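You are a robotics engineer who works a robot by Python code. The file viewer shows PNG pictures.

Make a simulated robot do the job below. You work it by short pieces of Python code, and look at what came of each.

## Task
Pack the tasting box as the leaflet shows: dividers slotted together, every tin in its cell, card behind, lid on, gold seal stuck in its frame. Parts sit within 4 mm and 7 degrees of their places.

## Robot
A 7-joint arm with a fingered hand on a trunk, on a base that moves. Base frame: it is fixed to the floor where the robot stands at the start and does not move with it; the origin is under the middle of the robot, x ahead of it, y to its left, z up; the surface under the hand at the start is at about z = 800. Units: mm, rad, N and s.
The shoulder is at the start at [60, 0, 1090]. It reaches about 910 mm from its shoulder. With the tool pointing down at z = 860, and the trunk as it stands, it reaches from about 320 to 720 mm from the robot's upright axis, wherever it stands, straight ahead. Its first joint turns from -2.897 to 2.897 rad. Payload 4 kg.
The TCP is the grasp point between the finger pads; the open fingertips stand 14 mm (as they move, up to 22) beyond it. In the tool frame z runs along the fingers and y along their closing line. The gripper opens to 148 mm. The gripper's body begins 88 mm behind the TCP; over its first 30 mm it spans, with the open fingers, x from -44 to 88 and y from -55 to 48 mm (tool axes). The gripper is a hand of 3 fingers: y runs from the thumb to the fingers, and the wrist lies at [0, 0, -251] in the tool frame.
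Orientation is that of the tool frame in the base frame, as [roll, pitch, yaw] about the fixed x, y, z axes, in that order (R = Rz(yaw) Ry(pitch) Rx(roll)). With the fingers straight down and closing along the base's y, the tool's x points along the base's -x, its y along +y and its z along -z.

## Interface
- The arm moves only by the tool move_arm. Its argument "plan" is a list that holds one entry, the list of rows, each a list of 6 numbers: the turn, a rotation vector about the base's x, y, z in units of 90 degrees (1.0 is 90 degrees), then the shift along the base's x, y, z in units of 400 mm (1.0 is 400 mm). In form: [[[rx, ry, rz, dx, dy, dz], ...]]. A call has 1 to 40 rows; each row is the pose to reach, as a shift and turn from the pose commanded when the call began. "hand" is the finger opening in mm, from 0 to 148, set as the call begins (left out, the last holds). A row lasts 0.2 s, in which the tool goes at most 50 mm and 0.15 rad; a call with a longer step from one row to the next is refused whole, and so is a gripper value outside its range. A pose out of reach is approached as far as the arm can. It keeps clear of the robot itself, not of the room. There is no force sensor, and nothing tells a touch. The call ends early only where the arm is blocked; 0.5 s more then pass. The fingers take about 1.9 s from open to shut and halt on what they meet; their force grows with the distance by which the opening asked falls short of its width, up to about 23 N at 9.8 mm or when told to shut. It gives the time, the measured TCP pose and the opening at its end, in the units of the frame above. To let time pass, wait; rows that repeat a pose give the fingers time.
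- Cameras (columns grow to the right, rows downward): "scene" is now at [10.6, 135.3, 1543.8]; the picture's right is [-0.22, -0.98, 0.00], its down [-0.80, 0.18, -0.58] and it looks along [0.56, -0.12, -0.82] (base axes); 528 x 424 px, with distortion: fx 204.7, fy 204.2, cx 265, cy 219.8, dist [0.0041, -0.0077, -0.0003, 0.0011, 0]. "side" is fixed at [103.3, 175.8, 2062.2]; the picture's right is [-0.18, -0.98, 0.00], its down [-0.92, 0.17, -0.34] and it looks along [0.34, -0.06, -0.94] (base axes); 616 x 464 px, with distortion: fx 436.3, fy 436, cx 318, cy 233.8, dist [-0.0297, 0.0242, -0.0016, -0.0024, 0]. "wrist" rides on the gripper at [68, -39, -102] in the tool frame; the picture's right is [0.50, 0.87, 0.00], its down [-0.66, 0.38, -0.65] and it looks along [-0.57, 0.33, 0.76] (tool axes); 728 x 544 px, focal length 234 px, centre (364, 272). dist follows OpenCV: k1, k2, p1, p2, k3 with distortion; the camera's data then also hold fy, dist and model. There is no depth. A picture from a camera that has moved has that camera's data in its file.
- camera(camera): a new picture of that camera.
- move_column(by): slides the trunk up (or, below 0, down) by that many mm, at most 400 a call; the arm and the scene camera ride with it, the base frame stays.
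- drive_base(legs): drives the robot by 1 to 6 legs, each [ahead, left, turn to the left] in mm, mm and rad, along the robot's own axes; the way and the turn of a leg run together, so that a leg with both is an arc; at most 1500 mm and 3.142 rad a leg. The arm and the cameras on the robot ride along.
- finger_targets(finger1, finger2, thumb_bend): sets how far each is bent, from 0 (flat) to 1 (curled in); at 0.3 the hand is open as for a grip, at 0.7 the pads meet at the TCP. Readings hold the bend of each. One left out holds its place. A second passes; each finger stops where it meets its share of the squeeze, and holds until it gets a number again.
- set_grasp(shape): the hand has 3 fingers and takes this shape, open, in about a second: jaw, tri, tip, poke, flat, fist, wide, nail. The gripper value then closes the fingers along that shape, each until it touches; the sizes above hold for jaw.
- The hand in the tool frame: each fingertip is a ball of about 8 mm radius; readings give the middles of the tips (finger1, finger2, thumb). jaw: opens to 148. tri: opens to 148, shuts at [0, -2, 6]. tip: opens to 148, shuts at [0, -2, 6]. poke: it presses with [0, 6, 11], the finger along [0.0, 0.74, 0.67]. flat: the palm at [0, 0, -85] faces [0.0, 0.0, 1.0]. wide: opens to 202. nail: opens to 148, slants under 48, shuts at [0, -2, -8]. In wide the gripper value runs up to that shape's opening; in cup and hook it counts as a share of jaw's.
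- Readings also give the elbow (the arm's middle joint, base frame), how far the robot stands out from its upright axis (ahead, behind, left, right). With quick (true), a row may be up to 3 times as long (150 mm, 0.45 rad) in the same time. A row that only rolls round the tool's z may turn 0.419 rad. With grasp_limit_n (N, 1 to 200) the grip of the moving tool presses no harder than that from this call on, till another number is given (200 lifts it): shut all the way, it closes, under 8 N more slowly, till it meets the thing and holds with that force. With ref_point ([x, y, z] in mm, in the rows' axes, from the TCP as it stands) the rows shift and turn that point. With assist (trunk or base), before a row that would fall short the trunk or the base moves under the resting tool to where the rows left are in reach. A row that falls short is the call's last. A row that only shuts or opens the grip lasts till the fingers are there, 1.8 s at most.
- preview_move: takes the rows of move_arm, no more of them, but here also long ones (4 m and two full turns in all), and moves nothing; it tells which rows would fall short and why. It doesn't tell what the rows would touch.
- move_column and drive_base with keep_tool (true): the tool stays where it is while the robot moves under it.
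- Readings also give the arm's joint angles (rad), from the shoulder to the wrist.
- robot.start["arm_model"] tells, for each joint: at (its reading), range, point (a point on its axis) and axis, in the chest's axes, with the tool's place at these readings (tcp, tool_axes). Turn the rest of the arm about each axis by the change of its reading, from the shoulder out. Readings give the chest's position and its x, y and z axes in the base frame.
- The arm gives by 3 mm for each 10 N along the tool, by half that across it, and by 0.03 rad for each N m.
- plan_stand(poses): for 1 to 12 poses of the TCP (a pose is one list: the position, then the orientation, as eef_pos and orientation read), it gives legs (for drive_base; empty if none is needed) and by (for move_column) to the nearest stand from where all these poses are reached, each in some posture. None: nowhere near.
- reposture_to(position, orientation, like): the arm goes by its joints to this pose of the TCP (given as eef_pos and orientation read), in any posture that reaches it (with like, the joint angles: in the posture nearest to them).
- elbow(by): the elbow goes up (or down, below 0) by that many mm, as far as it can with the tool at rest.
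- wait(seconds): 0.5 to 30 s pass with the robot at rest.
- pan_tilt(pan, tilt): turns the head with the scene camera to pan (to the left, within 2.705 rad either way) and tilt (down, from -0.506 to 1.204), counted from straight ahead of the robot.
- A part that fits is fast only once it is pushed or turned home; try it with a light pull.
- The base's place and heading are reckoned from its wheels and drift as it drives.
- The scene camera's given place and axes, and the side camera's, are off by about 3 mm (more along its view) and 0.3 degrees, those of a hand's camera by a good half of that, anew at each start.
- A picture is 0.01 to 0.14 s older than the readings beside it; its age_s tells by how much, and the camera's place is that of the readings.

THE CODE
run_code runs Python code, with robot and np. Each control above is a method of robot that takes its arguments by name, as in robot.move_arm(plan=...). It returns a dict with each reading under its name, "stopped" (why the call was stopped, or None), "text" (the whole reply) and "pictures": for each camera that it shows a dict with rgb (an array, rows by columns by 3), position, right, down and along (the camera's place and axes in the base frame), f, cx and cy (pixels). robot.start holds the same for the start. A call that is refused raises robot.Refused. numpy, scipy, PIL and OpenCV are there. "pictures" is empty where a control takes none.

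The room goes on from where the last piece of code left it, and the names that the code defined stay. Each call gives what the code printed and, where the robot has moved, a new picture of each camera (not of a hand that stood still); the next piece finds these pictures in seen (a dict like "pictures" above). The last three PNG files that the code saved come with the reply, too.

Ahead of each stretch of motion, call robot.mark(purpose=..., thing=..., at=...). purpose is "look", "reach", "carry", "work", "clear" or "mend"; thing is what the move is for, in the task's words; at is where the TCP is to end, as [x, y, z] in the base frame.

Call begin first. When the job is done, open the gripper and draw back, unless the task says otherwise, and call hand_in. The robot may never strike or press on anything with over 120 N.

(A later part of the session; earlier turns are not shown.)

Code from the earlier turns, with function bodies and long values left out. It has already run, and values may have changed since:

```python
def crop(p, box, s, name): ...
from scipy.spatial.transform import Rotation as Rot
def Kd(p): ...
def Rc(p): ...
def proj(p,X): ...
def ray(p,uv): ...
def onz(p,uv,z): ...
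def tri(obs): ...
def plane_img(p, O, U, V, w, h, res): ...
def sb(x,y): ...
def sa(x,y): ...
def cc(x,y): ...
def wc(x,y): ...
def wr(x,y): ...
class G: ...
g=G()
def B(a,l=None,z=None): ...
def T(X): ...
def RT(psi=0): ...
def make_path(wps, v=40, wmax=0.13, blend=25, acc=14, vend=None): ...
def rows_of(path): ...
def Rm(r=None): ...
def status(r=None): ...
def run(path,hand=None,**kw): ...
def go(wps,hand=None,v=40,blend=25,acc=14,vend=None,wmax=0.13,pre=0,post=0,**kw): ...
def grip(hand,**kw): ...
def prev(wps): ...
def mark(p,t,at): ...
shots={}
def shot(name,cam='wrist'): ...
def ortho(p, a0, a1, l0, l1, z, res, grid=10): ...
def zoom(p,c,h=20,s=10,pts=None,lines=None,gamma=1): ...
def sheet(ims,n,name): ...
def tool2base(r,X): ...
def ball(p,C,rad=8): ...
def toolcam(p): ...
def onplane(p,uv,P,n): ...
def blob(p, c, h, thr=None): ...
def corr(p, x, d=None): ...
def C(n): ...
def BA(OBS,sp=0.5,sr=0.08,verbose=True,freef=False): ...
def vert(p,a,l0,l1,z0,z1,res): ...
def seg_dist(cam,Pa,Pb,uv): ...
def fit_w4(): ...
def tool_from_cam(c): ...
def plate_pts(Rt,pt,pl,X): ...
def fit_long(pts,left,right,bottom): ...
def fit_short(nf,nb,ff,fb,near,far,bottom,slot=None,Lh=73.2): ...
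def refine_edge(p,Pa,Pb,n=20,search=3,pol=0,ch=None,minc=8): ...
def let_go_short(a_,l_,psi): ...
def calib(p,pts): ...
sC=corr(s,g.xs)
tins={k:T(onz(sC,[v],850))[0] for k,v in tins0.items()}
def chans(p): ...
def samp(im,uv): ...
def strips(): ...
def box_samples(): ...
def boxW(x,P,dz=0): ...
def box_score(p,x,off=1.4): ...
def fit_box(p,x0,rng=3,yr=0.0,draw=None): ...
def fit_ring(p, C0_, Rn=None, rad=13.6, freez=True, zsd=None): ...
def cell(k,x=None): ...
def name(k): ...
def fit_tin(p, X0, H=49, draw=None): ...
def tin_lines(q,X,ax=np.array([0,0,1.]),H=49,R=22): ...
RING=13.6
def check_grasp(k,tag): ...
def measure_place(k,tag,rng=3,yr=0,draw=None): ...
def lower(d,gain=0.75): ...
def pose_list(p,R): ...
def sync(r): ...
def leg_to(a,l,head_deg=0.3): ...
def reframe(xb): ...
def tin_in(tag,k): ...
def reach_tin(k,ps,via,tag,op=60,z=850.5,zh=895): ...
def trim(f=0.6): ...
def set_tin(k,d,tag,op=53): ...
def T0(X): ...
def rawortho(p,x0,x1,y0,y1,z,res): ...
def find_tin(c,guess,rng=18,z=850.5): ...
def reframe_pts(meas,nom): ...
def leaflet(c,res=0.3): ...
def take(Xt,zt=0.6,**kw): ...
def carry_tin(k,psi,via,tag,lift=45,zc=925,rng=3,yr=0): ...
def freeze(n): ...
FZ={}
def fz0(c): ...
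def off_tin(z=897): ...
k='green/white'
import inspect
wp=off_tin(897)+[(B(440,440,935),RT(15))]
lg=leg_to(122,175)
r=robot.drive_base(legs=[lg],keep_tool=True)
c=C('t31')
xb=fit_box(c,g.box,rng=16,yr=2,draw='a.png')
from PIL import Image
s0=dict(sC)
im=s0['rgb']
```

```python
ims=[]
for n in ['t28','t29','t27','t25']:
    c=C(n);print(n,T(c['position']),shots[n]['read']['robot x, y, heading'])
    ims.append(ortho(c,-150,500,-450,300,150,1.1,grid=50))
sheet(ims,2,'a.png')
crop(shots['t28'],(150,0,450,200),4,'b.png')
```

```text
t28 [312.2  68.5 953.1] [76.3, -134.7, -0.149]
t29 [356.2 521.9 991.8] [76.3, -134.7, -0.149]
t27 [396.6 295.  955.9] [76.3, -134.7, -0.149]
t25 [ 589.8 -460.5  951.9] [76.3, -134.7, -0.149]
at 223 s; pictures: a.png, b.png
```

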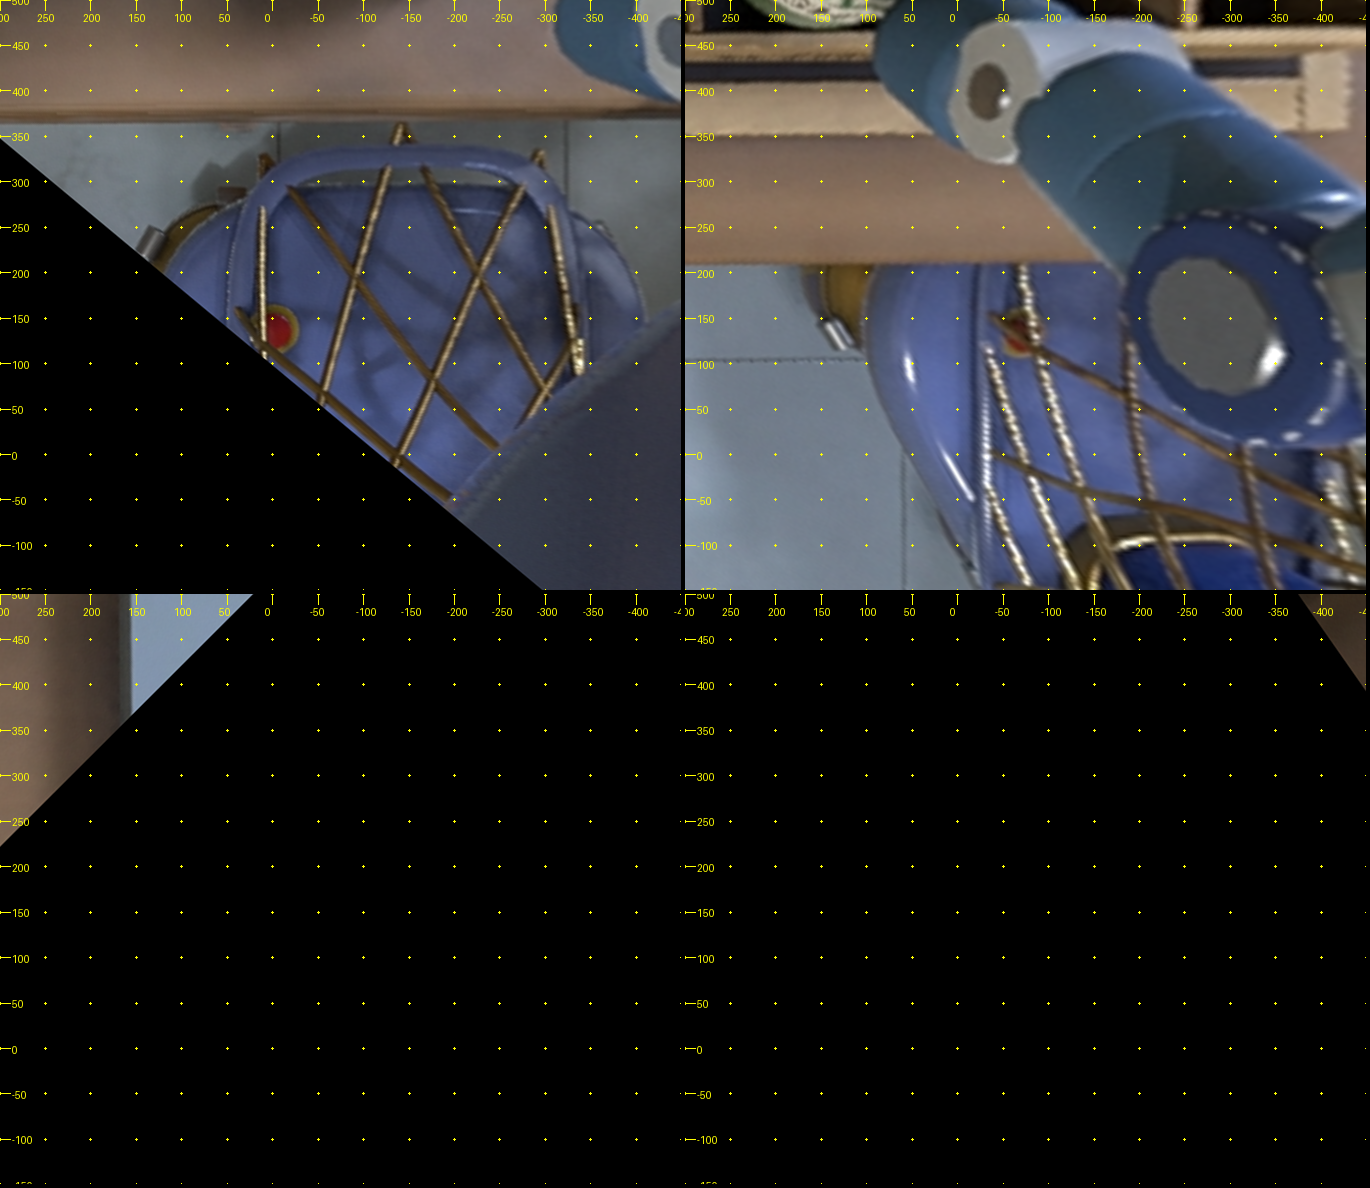

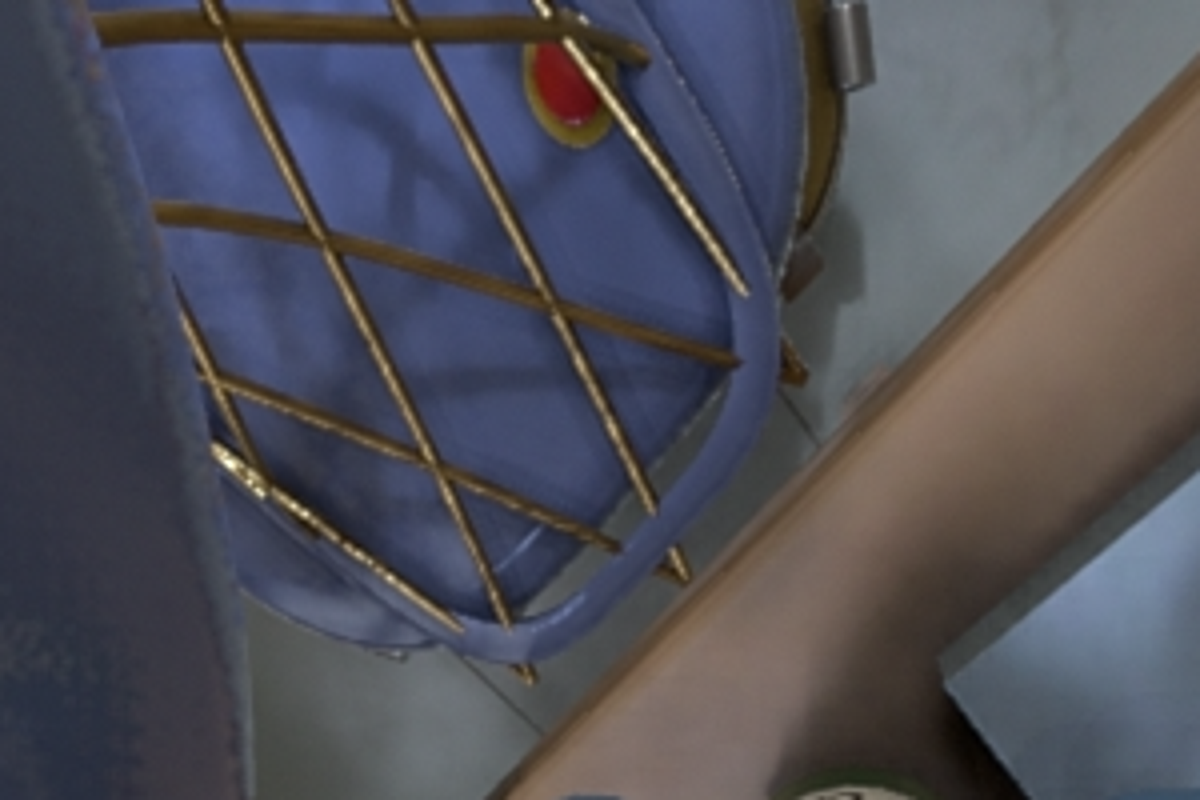

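```python
reframe(xb)
x,y,h=g.last['robot x, y, heading']
def legs_to(pts):
    x,y,h=g.last['robot x, y, heading'];cur=np.array([x,y]);out=[]
    Rm_=np.array([[np.cos(h),np.sin(h)],[-np.sin(h),np.cos(h)]])
    for a,l in pts:
        tg=B(a,l,0)[:2];v=Rm_@(tg-cur);out.append([float(v[0]),float(v[1]),0.0]);cur=tg
    return out
lgs=legs_to([(78,24),(121,197)]);print(lgs)
mark('mend',name('brown/white'),g.p)
r=robot.drive_base(legs=lgs,keep_tool=True);print(r['text']);sync(r)
shot('t32');c=C('t32');xb=fit_box(c,g.box,rng=16,yr=2,draw='a.png')
```

```text
frame origin [ 4.7 -1.2  0. ] robot at [101.8   1.8   0. ] tool at [439.8 440.5 933.8]
[[-23.70039210500115, 22.296920084969027, 0.0], [44.049974637233724, 172.73563539252422, 0.0]]
time: 228.3
eef_pos: [510.6, 368.9, 932.1]
orientation: [3.137, -0.002, 1.666]
opening: 49.7
shape: jaw
bend: [0.57, 0.56, 0.57]
fingertips: [[28.9, 16.3, 5.6], [-28.9, 17.1, 6.7], [-0.6, -33.5, 6.7]]
joint angles: [-0.749, 0.248, 0.003, 2.19, -0.003, 0.698, 0.508]
elbow: [315.8, 235.2, 1407.2]
trunk travel left (down, up): [-525.0, 65.0]
robot x, y, heading: [160.0, 175.7, -0.151]
stands out: [377.0, 346.0, 325.0, 291.0]
chest position: [157.7, 176.0, 1089.3]
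chest axes: [[0.9884, -0.1516, 0.0001], [0.1516, 0.9884, 0.0002], [-0.0002, -0.0002, 1.0]]
head pan, tilt: [-0.218, 0.956]
t 228.3 T [441.7 444.7 932.1] err [0. 0. 0.] rot err deg [ 0.18 -0.23  0.  ] open 49.7 stop None
  tips [[28.9, 16.3, 5.6], [-28.9, 17.1, 6.7], [-0.6, -33.5, 6.7]] q [-0.749, 0.248, 0.003, 2.19, -0.003, 0.698, 0.508] chest [157.7, 176.0, 1089.3]
psi 14.45 robot [160.0, 175.7, -0.151] [125.7 199.    0. ]
box [452.19 436.02 835.67   0.47] n 116 91 rms 0.18
at 228 s; pictures: scene, wrist, side, a.png
```

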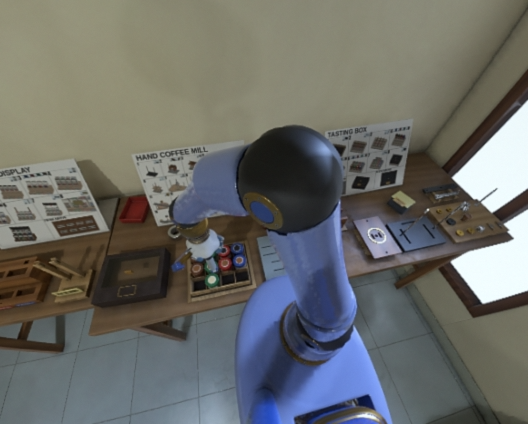

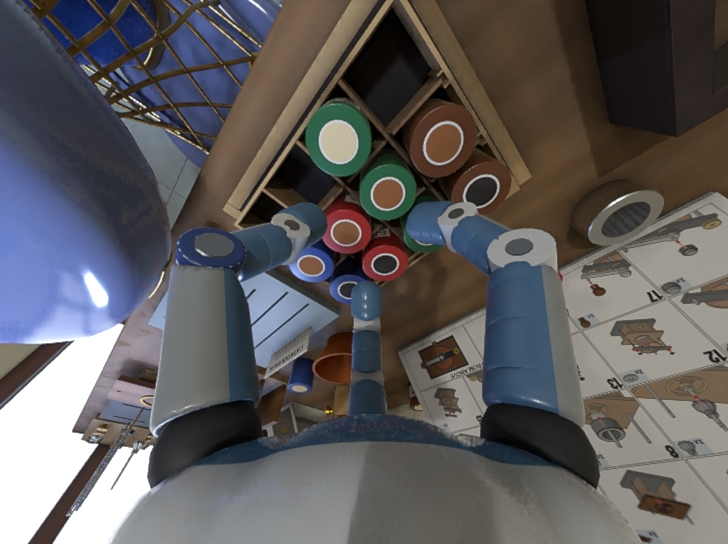

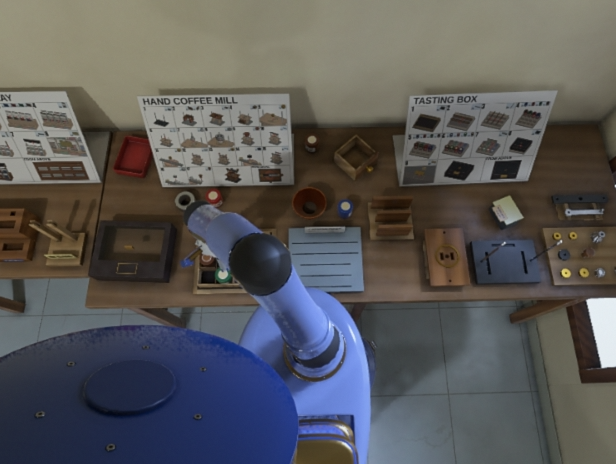

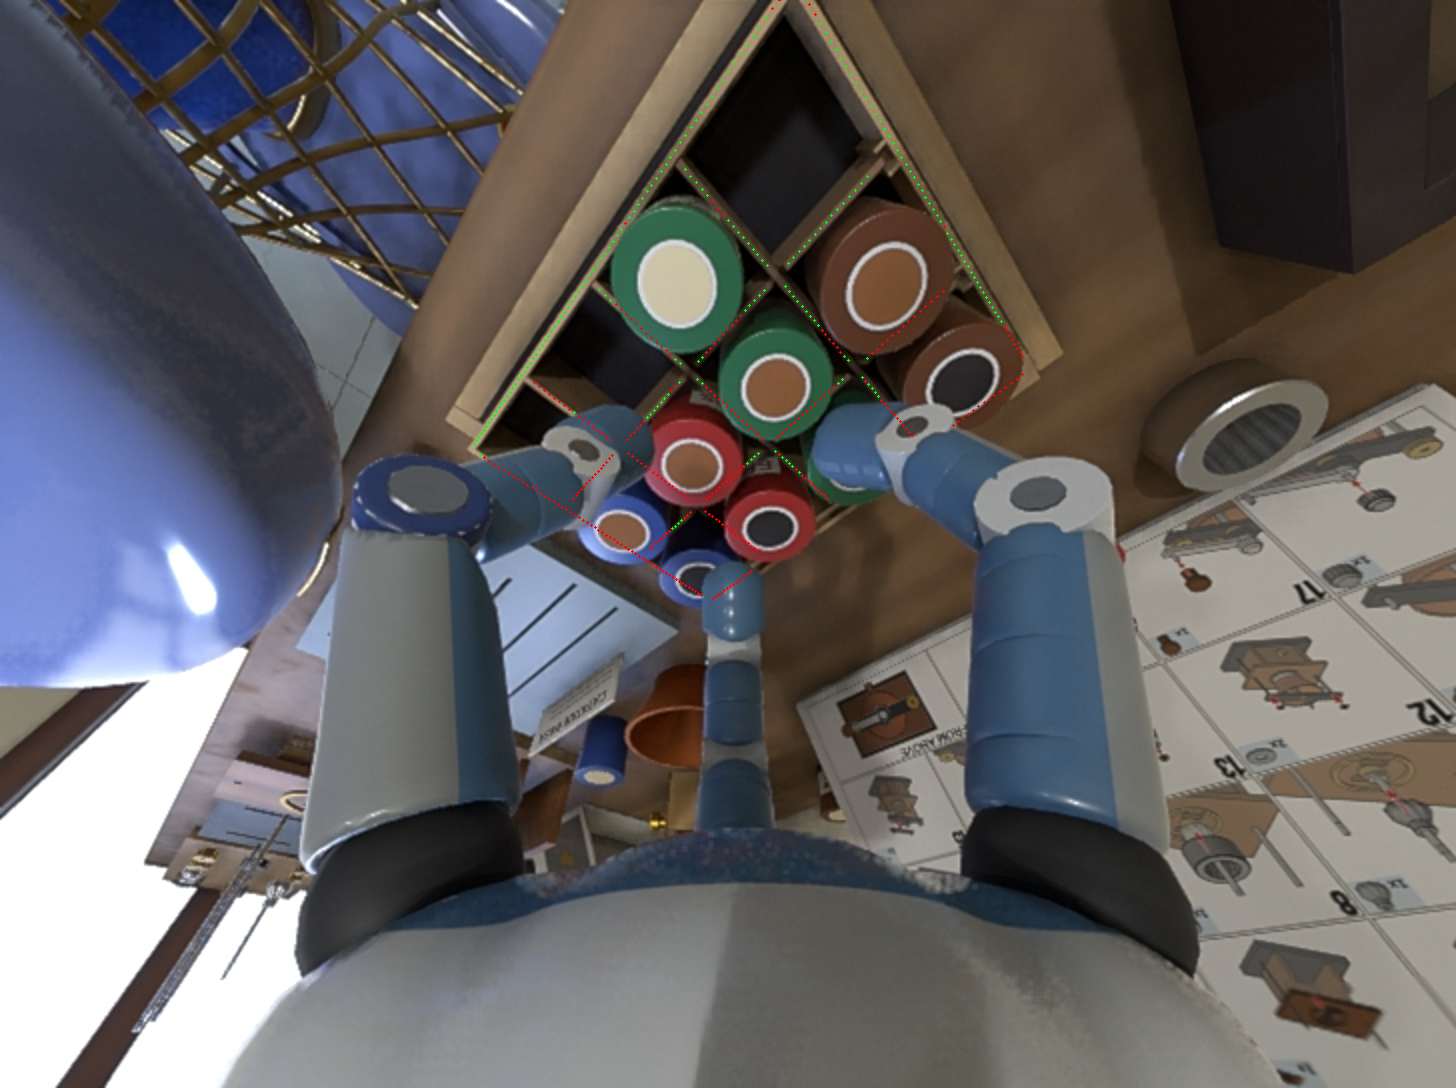

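```python
reframe(xb)
def RL(psi,ta=0,tl=0):
    # wrist leans toward -a by ta and toward -l by tl degrees
    return Rot.from_rotvec(np.radians(-ta)*g.W[:,1]+np.radians(tl)*g.W[:,0])*RT(psi)
print(np.round(RL(85,4,1.5).apply([0,0,-251])@g.W,1))
k='brown/white';t=tins[k]
for ta in (2,3,4):
    Rg=RL(85,ta,1.5)
    wp=[(B(620,215,945),RL(60,1,1)),(B(740,178,925),RL(85,ta,1.5)),(B(t[0]-3,t[1]-2,893),Rg),(B(t[0],t[1],851.5),Rg)]
    r=prev(wp)
c=C('t32')
print(proj(c,B(*tins[k])),proj(c,B(*tins['blue/white'])))
sheet([zoom(c,proj(c,B(*tins[n]))[0],20,12,pts=proj(c,B(*tins[n]))) for n in ['brown/white','blue/white']],2,'a.png')
```

```text
frame origin [8.9 2.2 0. ] robot at [122.4 194.8   0. ] tool at [438.9 440.  932.1]
[-17.5  -6.6 250.3]
every row is in reach
fingertips at the last pose, as now bent (base frame): [[850.0, 90.0, 846.0], [906.0, 77.0, 848.0], [866.0, 35.0, 846.0]]
every row is in reach
fingertips at the last pose, as now bent (base frame): [[850.0, 90.0, 846.0], [906.0, 77.0, 849.0], [866.0, 35.0, 846.0]]
every row is in reach
fingertips at the last pose, as now bent (base frame): [[850.0, 90.0, 845.0], [906.0, 77.0, 849.0], [866.0, 35.0, 845.0]]
[[421.05630375 407.08060642]] [[299.68727939 388.80902646]]
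at 228 s; pictures: scene, wrist, side, a.png
```

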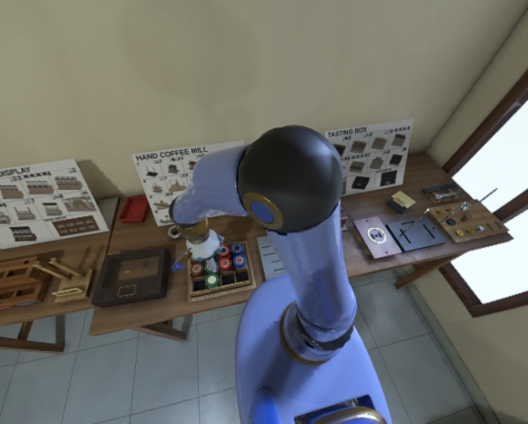

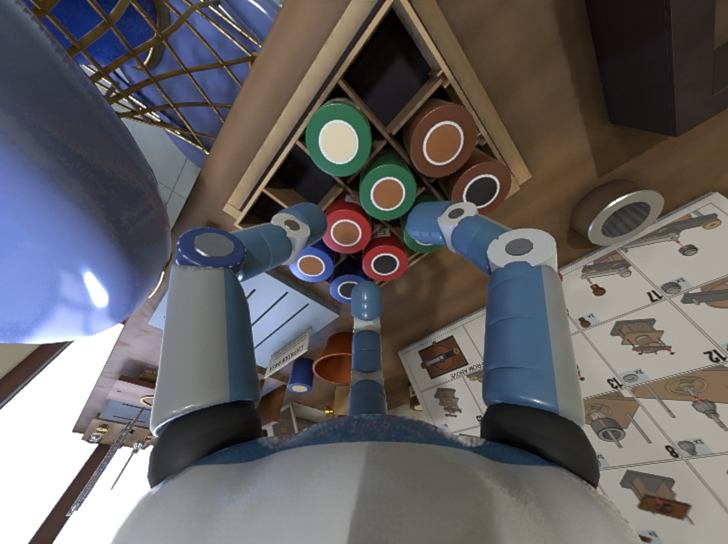

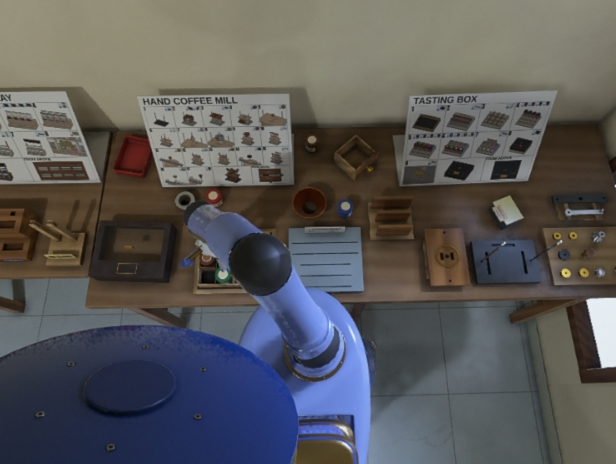

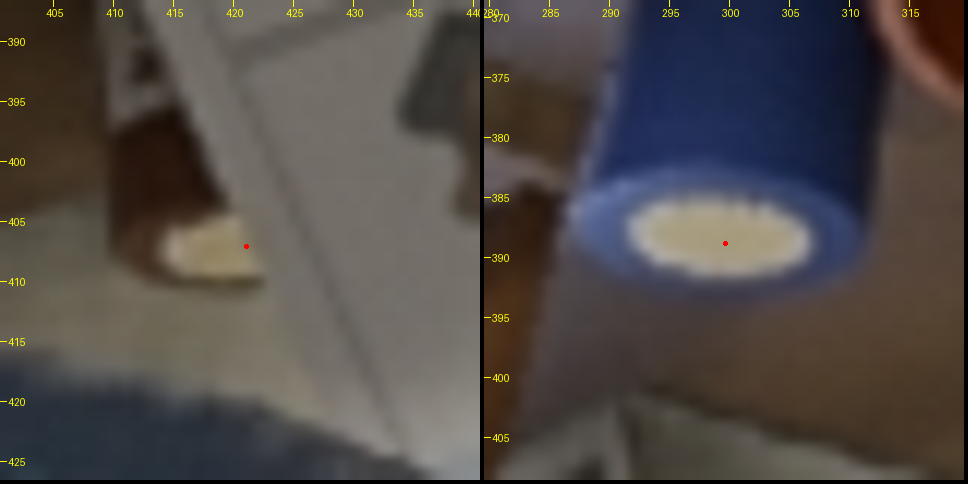

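```python
Rg=RL(85,2.5,1.5)
wp=[(B(620,215,945),RL(62,1,1)),(B(740,178,925),Rg),(B(t[0]-2,t[1]-1.5,895),Rg),(B(t[0],t[1],852),Rg)]
mark('reach',name(k),wp[-1][0])
go(wp,hand=60,v=42,blend=18,vend=4)
Xt=check_grasp(k,'t33')
```

```text
t 232.5 T [845.  197.4 852.6] err [ 1.6 -0.5  0.6] rot err deg [0.22 0.11 0.05] open 59.0 stop None
  tips [[32.1, 18.7, 6.7], [-33.4, 19.1, 5.5], [0.0, -38.1, 5.6]] q [0.038, 1.264, 0.094, 0.585, -0.063, 1.251, -1.475] chest [157.9, 176.1, 1089.3]
tin top in tool frame [ 1.5 -2.5  2.3] 72 0.12 table [842.4 195.5 850.9]
at 233 s; pictures: scene, wrist, side
```

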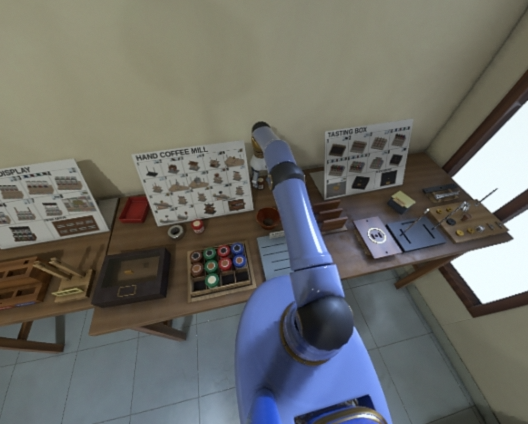

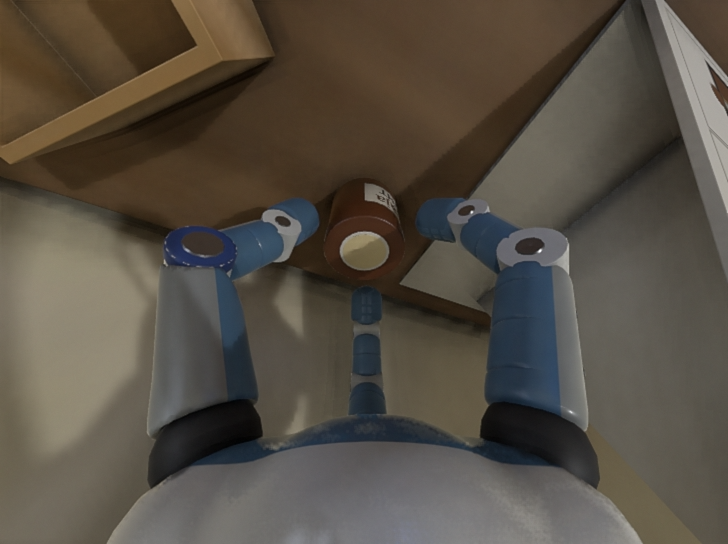

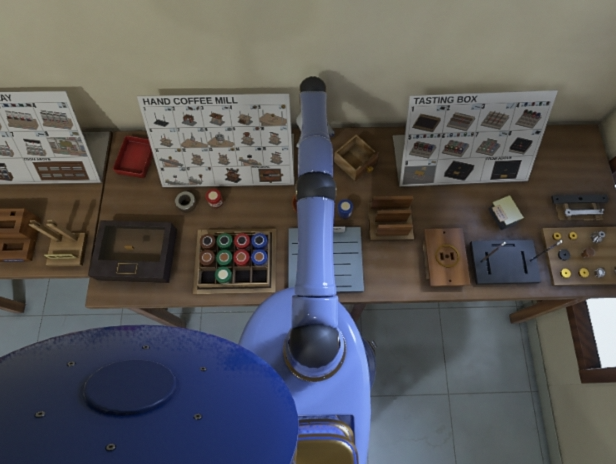

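```python
take(Xt)
Rp=Rot.from_euler('z',-70,degrees=True)*Rg
ce=cell(k)
wp=[(g.p+[0,0,25],Rg),(B(760,180,915),Rg),(B(620,215,935),Rot.from_euler('z',-15,degrees=True)*Rg),(B(ce[0]+25,ce[1]-25,930),Rp),(B(ce[0],ce[1],915),Rp),(B(ce[0],ce[1],892.5),Rp)]
r=robot.preview_move(plan=[rows_of(make_path(wp))]);assert 'every row is in reach' in r['text'],r['text']
mark('carry',name(k),B(ce[0],ce[1],856))
go(wp,v=44,blend=16,acc=8,vend=5)
d=measure_place(k,'t34',rng=4)
print(g.ok)
ax=Rg.inv().apply([0,0,-1]);print(ax)
def tin_overlay(q,X,ax):
    e1=np.cross(ax,[0,1,0]);e1/=np.linalg.norm(e1);e2=np.cross(ax,e1);tt=np.linspace(0,2*np.pi,60)
    return [proj(q,X+ax*h+rad*(np.outer(np.cos(tt),e1)+np.outer(np.sin(tt),e2))) for h,rad in ((0,20.3),(50,19.8))]
q=g.q;cc=proj(q,g.X+[0,0,20])[0]
sheet([zoom(q,cc,65,6,lines=tin_overlay(q,g.X,a_),gamma=0.7) for a_ in (ax,np.array([0,0,1.]))],2,'a.png')
```

```text
t 233.8 T [844.2 196.3 851.5] err [2.2 0.4 1.4] rot err deg [0.22 0.11 0.05] open 39.1 stop None
  tips [[25.8, 13.7, 6.4], [-24.1, 14.5, 5.9], [-0.4, -27.7, 6.5]] q [0.042, 1.255, 0.094, 0.609, -0.063, 1.237, -1.477] chest [158.0, 176.0, 1089.3]
t 238.7 T [400.3 505.7 893.4] err [ 1.5 -0.1  0.9] rot err deg [-0.   -0.4   0.22] open 40.4 stop None
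  tips [[24.5, 14.1, 5.4], [-23.6, 12.7, 4.5], [0.5, -26.6, 6.1]] q [-0.96, 0.394, 0.035, 2.129, -0.119, 0.623, 0.829] chest [157.8, 176.2, 1089.4]
box [447.21 431.57 837.27   0.1 ] n 37 33 rms 0.18
tin in tool [-0.5   0.75  1.5 ] 72 0.15 by tips [0.8 0.6] top [398.7 506.2 892.2] cell [397.1 506.3 837.3] shift [ -3.2   1.1 -35.9]
True
[ 0.04116769 -0.02987031  0.99870566]
at 239 s; pictures: scene, wrist, side, a.png
```

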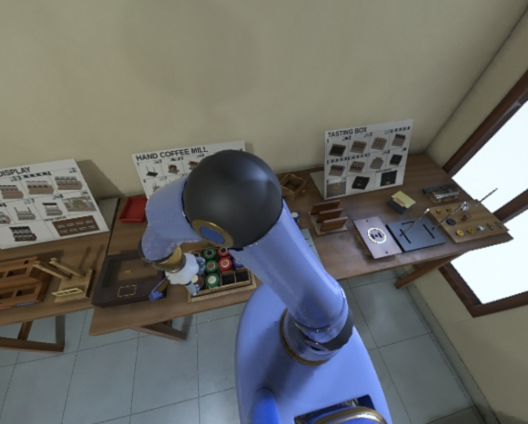

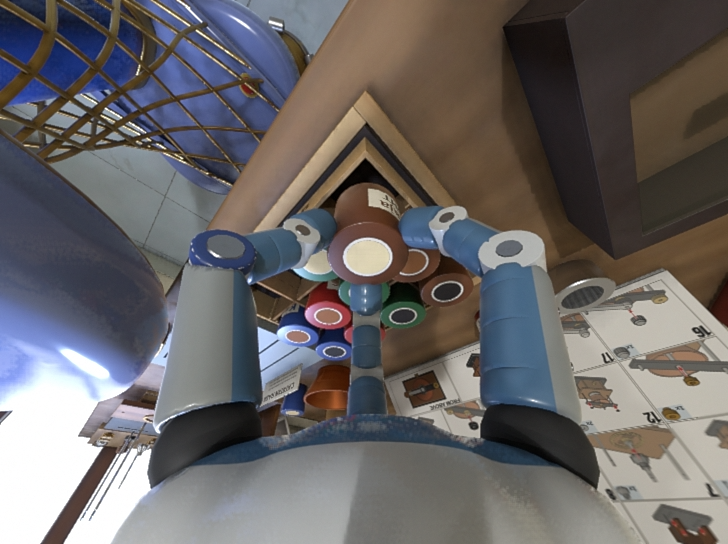

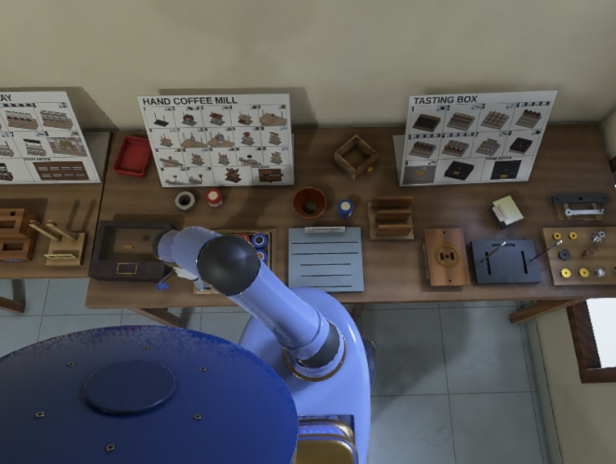

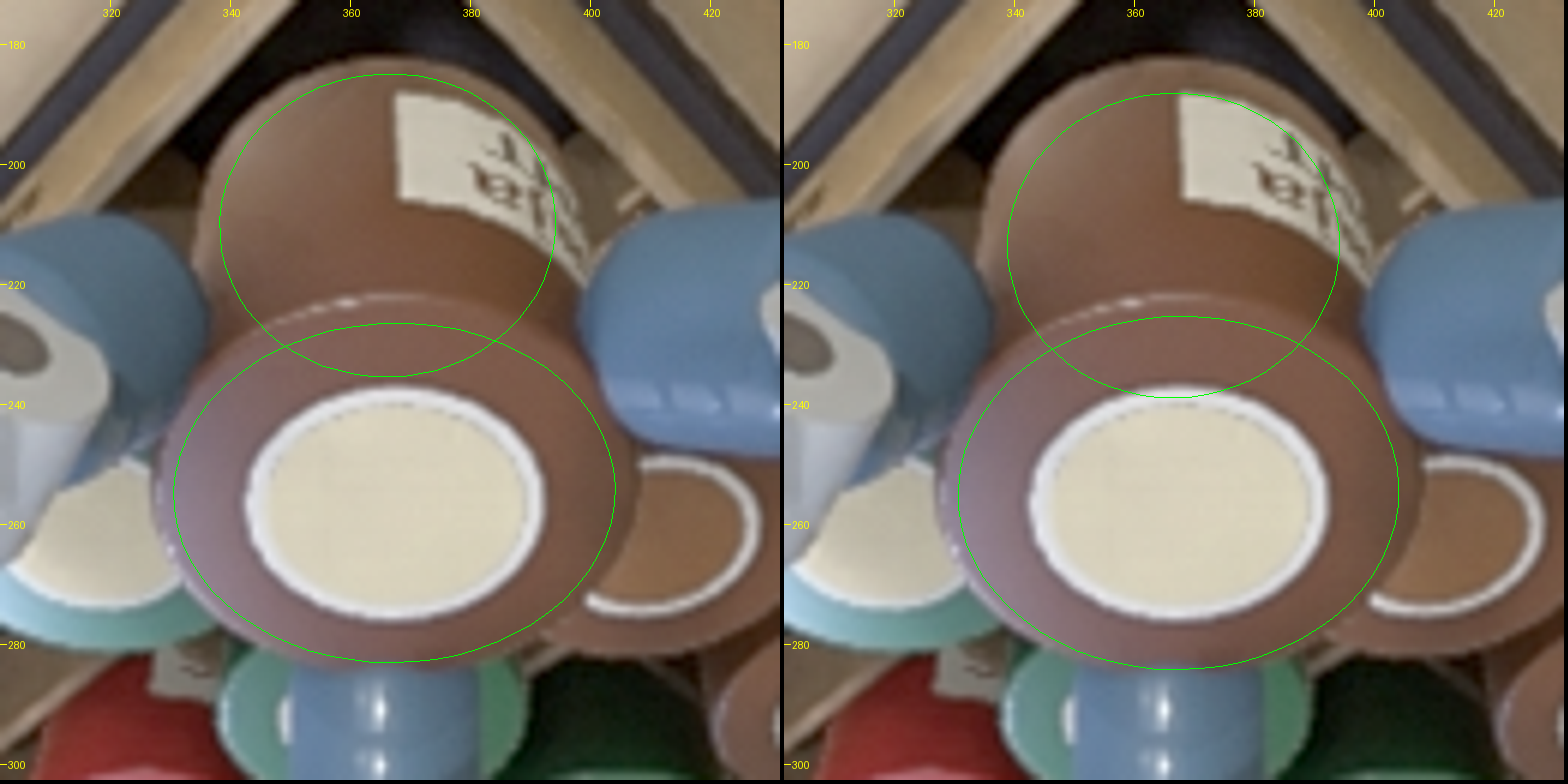

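```python
c=C('t34');xb=fit_box(c,g.box,rng=4,yr=0,draw='b.png')
Image.open('b.png').crop((480,140,1000,760)).resize((1040,1240),Image.BICUBIC).save('b.png')
c2=C('t32')
for n in ['green/black','brown/black','red/brown','blue/brown']:
    ce_=cell(n)
    X1,m,r=fit_ring(c,B(ce_[0]-1,ce_[1],856.3),rad=RING,freez=False);X2,m2,r2=fit_ring(c2,B(ce_[0],ce_[1],855.2),rad=RING,freez=False)
    print(n,T(X1),m,r,T(X2),m2,r2,np.round(T(X1)-T(X2),1))
```

```text
box [447.21 431.57 837.27   0.1 ] n 37 33 rms 0.18
green/black [499.2 457.9 856.3] 69 0.42 [503.8 464.7 855.2] 16 0.45 [-4.6 -6.8  1.1]
brown/black [498.2 507.6 856.3] 72 0.38 [499.9 507.5 855.2] 62 0.25 [-1.7  0.1  1.1]
red/brown [447.2 406.5 856.3] 70 0.46 [448.8 405.7 855.2] 72 0.24 [-1.6  0.8  1.1]
blue/brown [447.6 354.6 856.3] 44 0.44 [448.8 353.8 855.2] 72 0.39 [-1.2  0.8  1.1]
at 239 s; pictures: b.png
```

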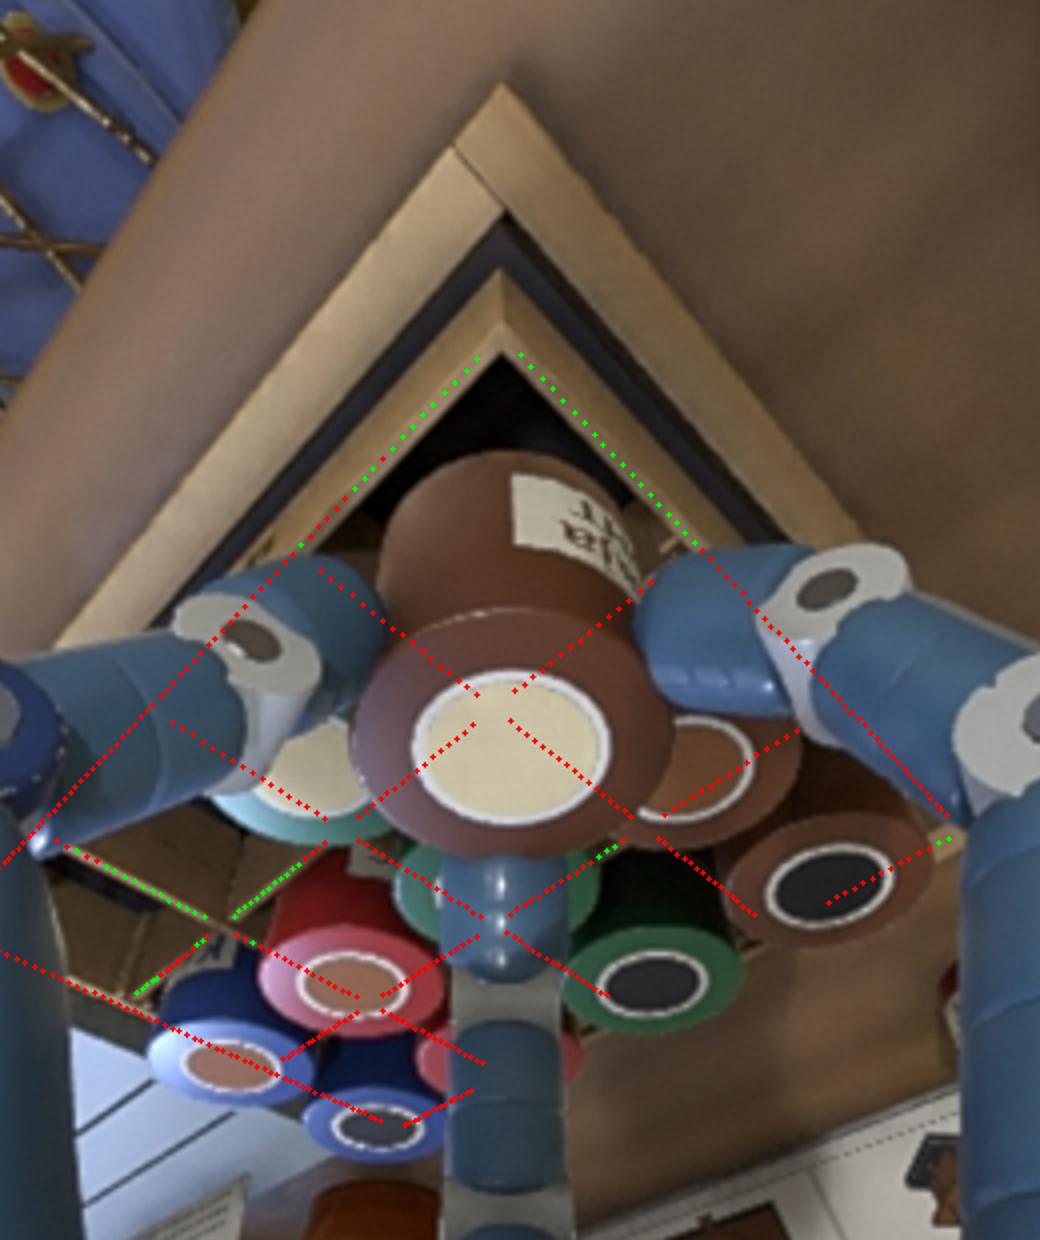

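```python
src=inspect.getsource(measure_place).replace("X+[0,0,35]","X+35*g.ax");exec(src)
g.ax=ax
d=np.array([-1.7,0.1,-35.7])
print(set_tin(k,d,'t35',op=51))
g.ax=np.array([0,0,1.])
```

```text
t 240.4 T [398.7 506.3 856.5] err [1.2 0.5 0.7] rot err deg [-0.04 -0.47  0.11] open 40.4 stop None
  tips [[24.5, 14.1, 5.4], [-23.6, 12.7, 4.5], [0.5, -26.6, 6.1]] q [-0.97, 0.482, 0.023, 2.145, -0.134, 0.52, 0.848] chest [157.9, 176.3, 1089.4]
box [448.05 431.36 837.16   0.11] n 25 28 rms 0.29
tin in tool [-0.47  0.74  1.46] 72 0.15 by tips [0.8 0.6] top [398.9 505.4 855.7] cell [397.9 506.1 837.2] shift [-1.1  0.7  0.5]
t 241.8 T [398.7 506.3 856.8] err [1.2 0.5 1. ] rot err deg [-0.  -0.4  0.1] open 49.8 stop None
  tips [[28.7, 17.9, 5.7], [-29.2, 16.1, 6.4], [-0.5, -33.2, 5.8]] q [-0.97, 0.482, 0.024, 2.145, -0.134, 0.52, 0.848] chest [157.8, 176.2, 1089.4]
True
at 242 s; pictures: scene, wrist, side
```

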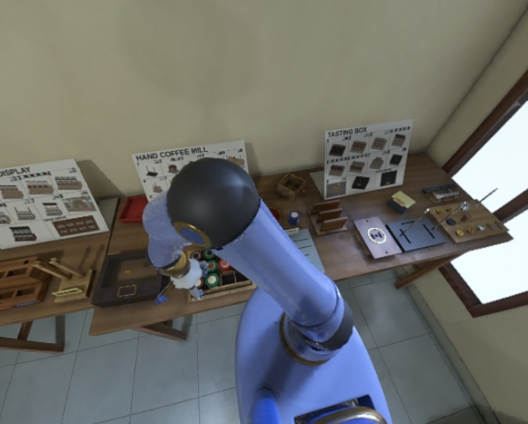

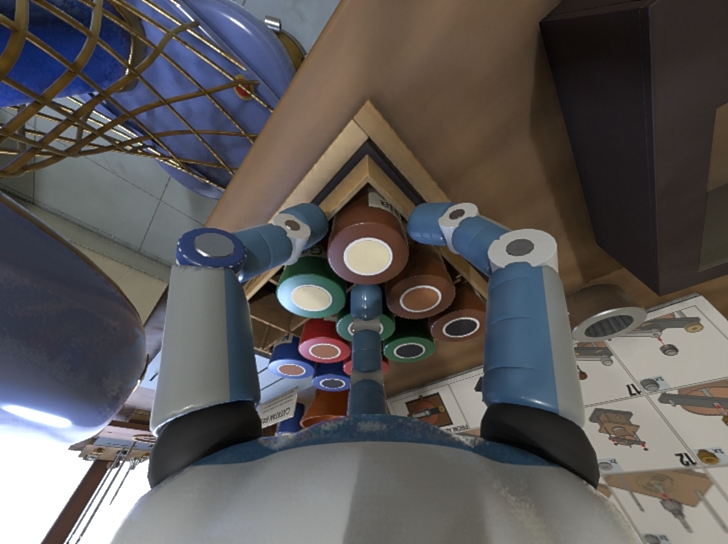

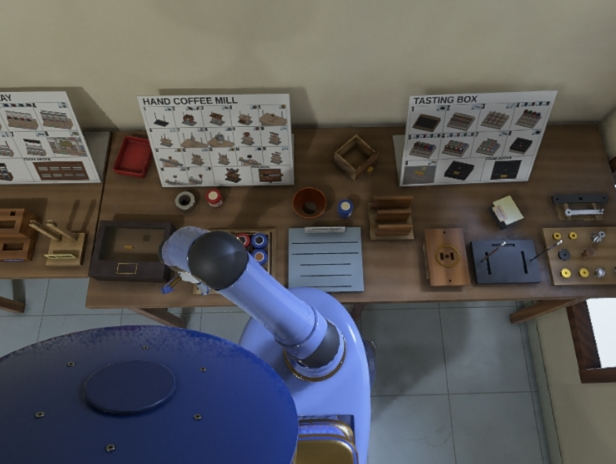

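```python
k='red/white';t=tins[k]
w0=off_tin(897)
wp=w0+[(B(520,504,912),RT(5)),(B(t[0],t[1],895),RT(0)),(B(t[0],t[1],851),RT(0))]
r=robot.preview_move(plan=[rows_of(make_path(wp))]);assert 'every row is in reach' in r['text'],r['text']
mark('clear',name('brown/white'),w0[-1][0])
P=make_path(wp,v=42,blend=16,acc=10,vend=4)
n1=next(i for i,p in enumerate(P) if p[0][2]>888);print(len(P),n1)
```

```text
16 2
at 242 s; pictures: scene, wrist, side
```

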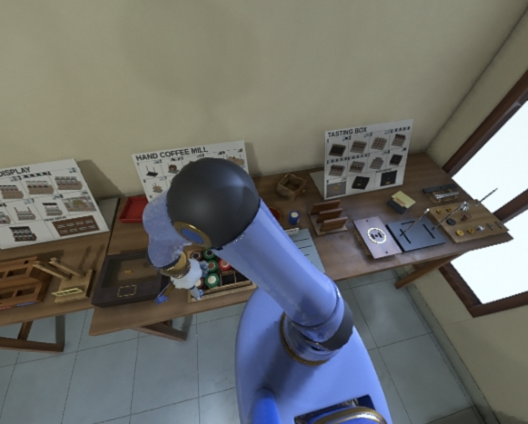

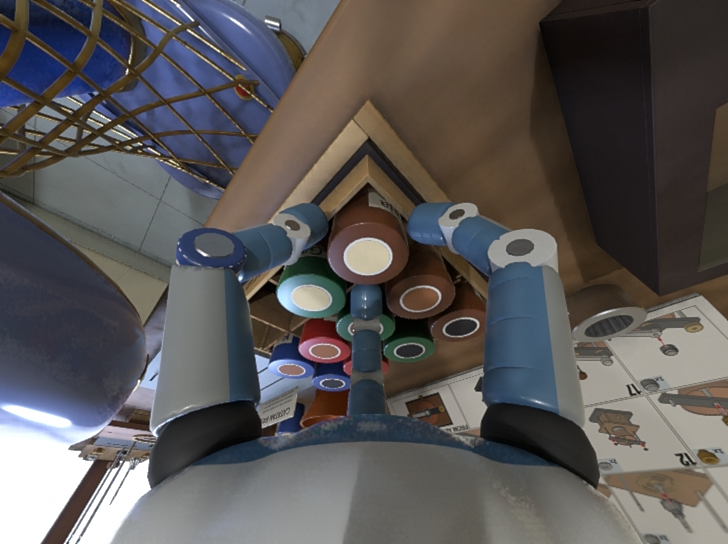

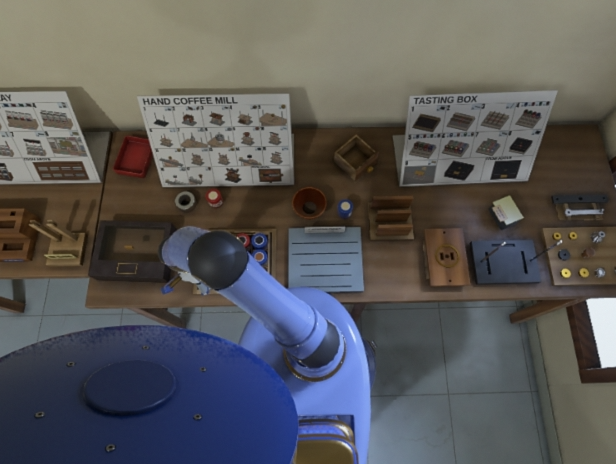

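```python
go(off_tin(884),v=30,blend=3,acc=12)
Xt=reach_tin(k,0,[(B(440,505,905),RT(10)),(B(560,504,908),RT(3))],'t36',op=60,z=851,zh=895)
```

```text
t 242.8 T [398.1 505.2 886.1] err [-0.  -0.4  2.1] rot err deg [-0.  -0.4  0.1] open 50.3 stop None
  tips [[28.7, 17.9, 5.7], [-29.2, 16.1, 6.4], [-0.5, -33.2, 5.8]] q [-0.962, 0.41, 0.033, 2.14, -0.124, 0.597, 0.834] chest [157.8, 176.1, 1089.4]
t 246.0 T [650.6 503.3 851. ] err [1.1 0.3 0. ] rot err deg [-0.06 -0.32  0.27] open 59.6 stop None
  tips [[33.5, 19.1, 5.9], [-33.4, 19.2, 5.7], [-1.0, -38.0, 5.7]] q [-0.606, 0.887, -0.045, 1.351, 0.038, 0.901, 0.552] chest [158.0, 176.2, 1089.0]
tin top in tool frame [-1.  -1.5  0.9] 72 0.12 table [648.1 501.7 850.3]
at 246 s; pictures: scene, wrist, side
```

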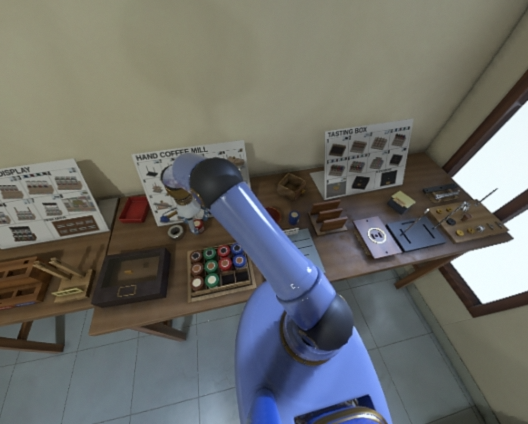

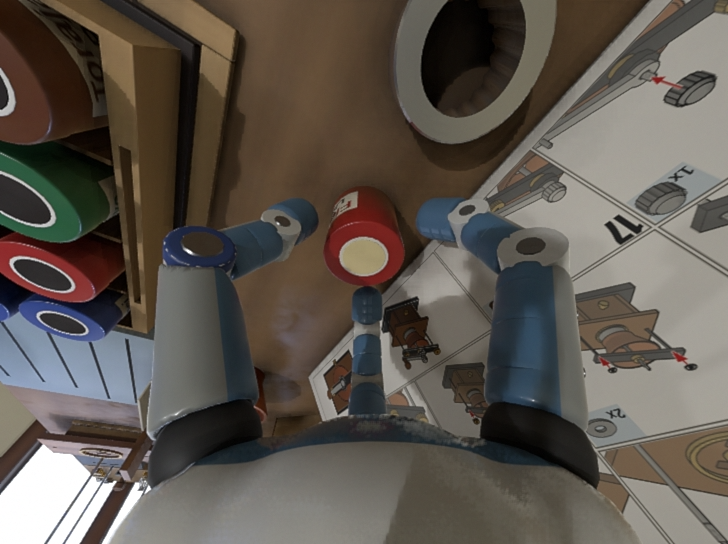

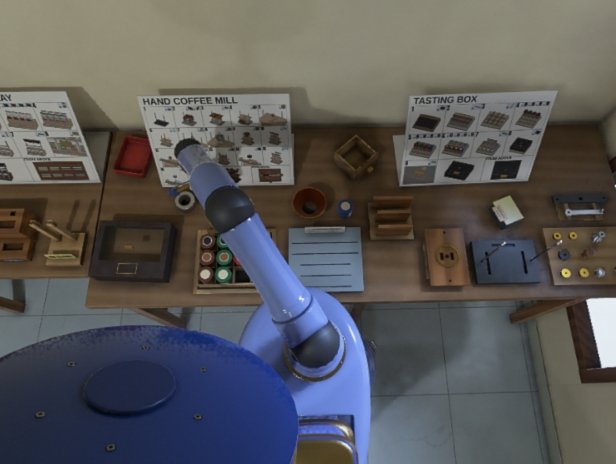

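```python
take(Xt)
d=carry_tin(k,-15,[(B(610,488,930),RT(-3)),(B(450,425,930),RT(-13))],'t37',zc=932,rng=4)
print(g.ok)
Image.open('a.png').crop((400,100,1100,800)).resize((1050,1050),Image.BICUBIC).save('a.png')
```

```text
t 247.3 T [650.6 503.3 851.1] err [1.1 0.3 0.1] rot err deg [-0.06 -0.49  0.21] open 42.3 stop None
  tips [[23.4, 14.2, 5.9], [-24.3, 14.9, 6.4], [0.2, -28.7, 6.2]] q [-0.606, 0.887, -0.045, 1.353, 0.038, 0.899, 0.552] chest [157.9, 176.2, 1089.0]
t 250.8 T [400.8 405.7 893.7] err [1.4 0.4 1.2] rot err deg [-0.19 -0.28  0.09] open 39.5 stop None
  tips [[22.6, 13.4, 4.9], [-23.7, 14.8, 6.4], [0.3, -27.6, 5.6]] q [-0.826, 0.234, -0.068, 2.395, 0.023, 0.515, 1.004] chest [157.8, 176.1, 1089.0]
box [448.56 430.93 836.21   0.45] n 72 66 rms 0.21
tin in tool [-0.21 -1.12  1.15] 72 0.12 by tips [-1.  -0.3] top [398.2 405.3 892.5] cell [398.8 404.8 836.2] shift [  0.4  -0.3 -37.2]
True
at 251 s; pictures: scene, wrist, side, a.png
```

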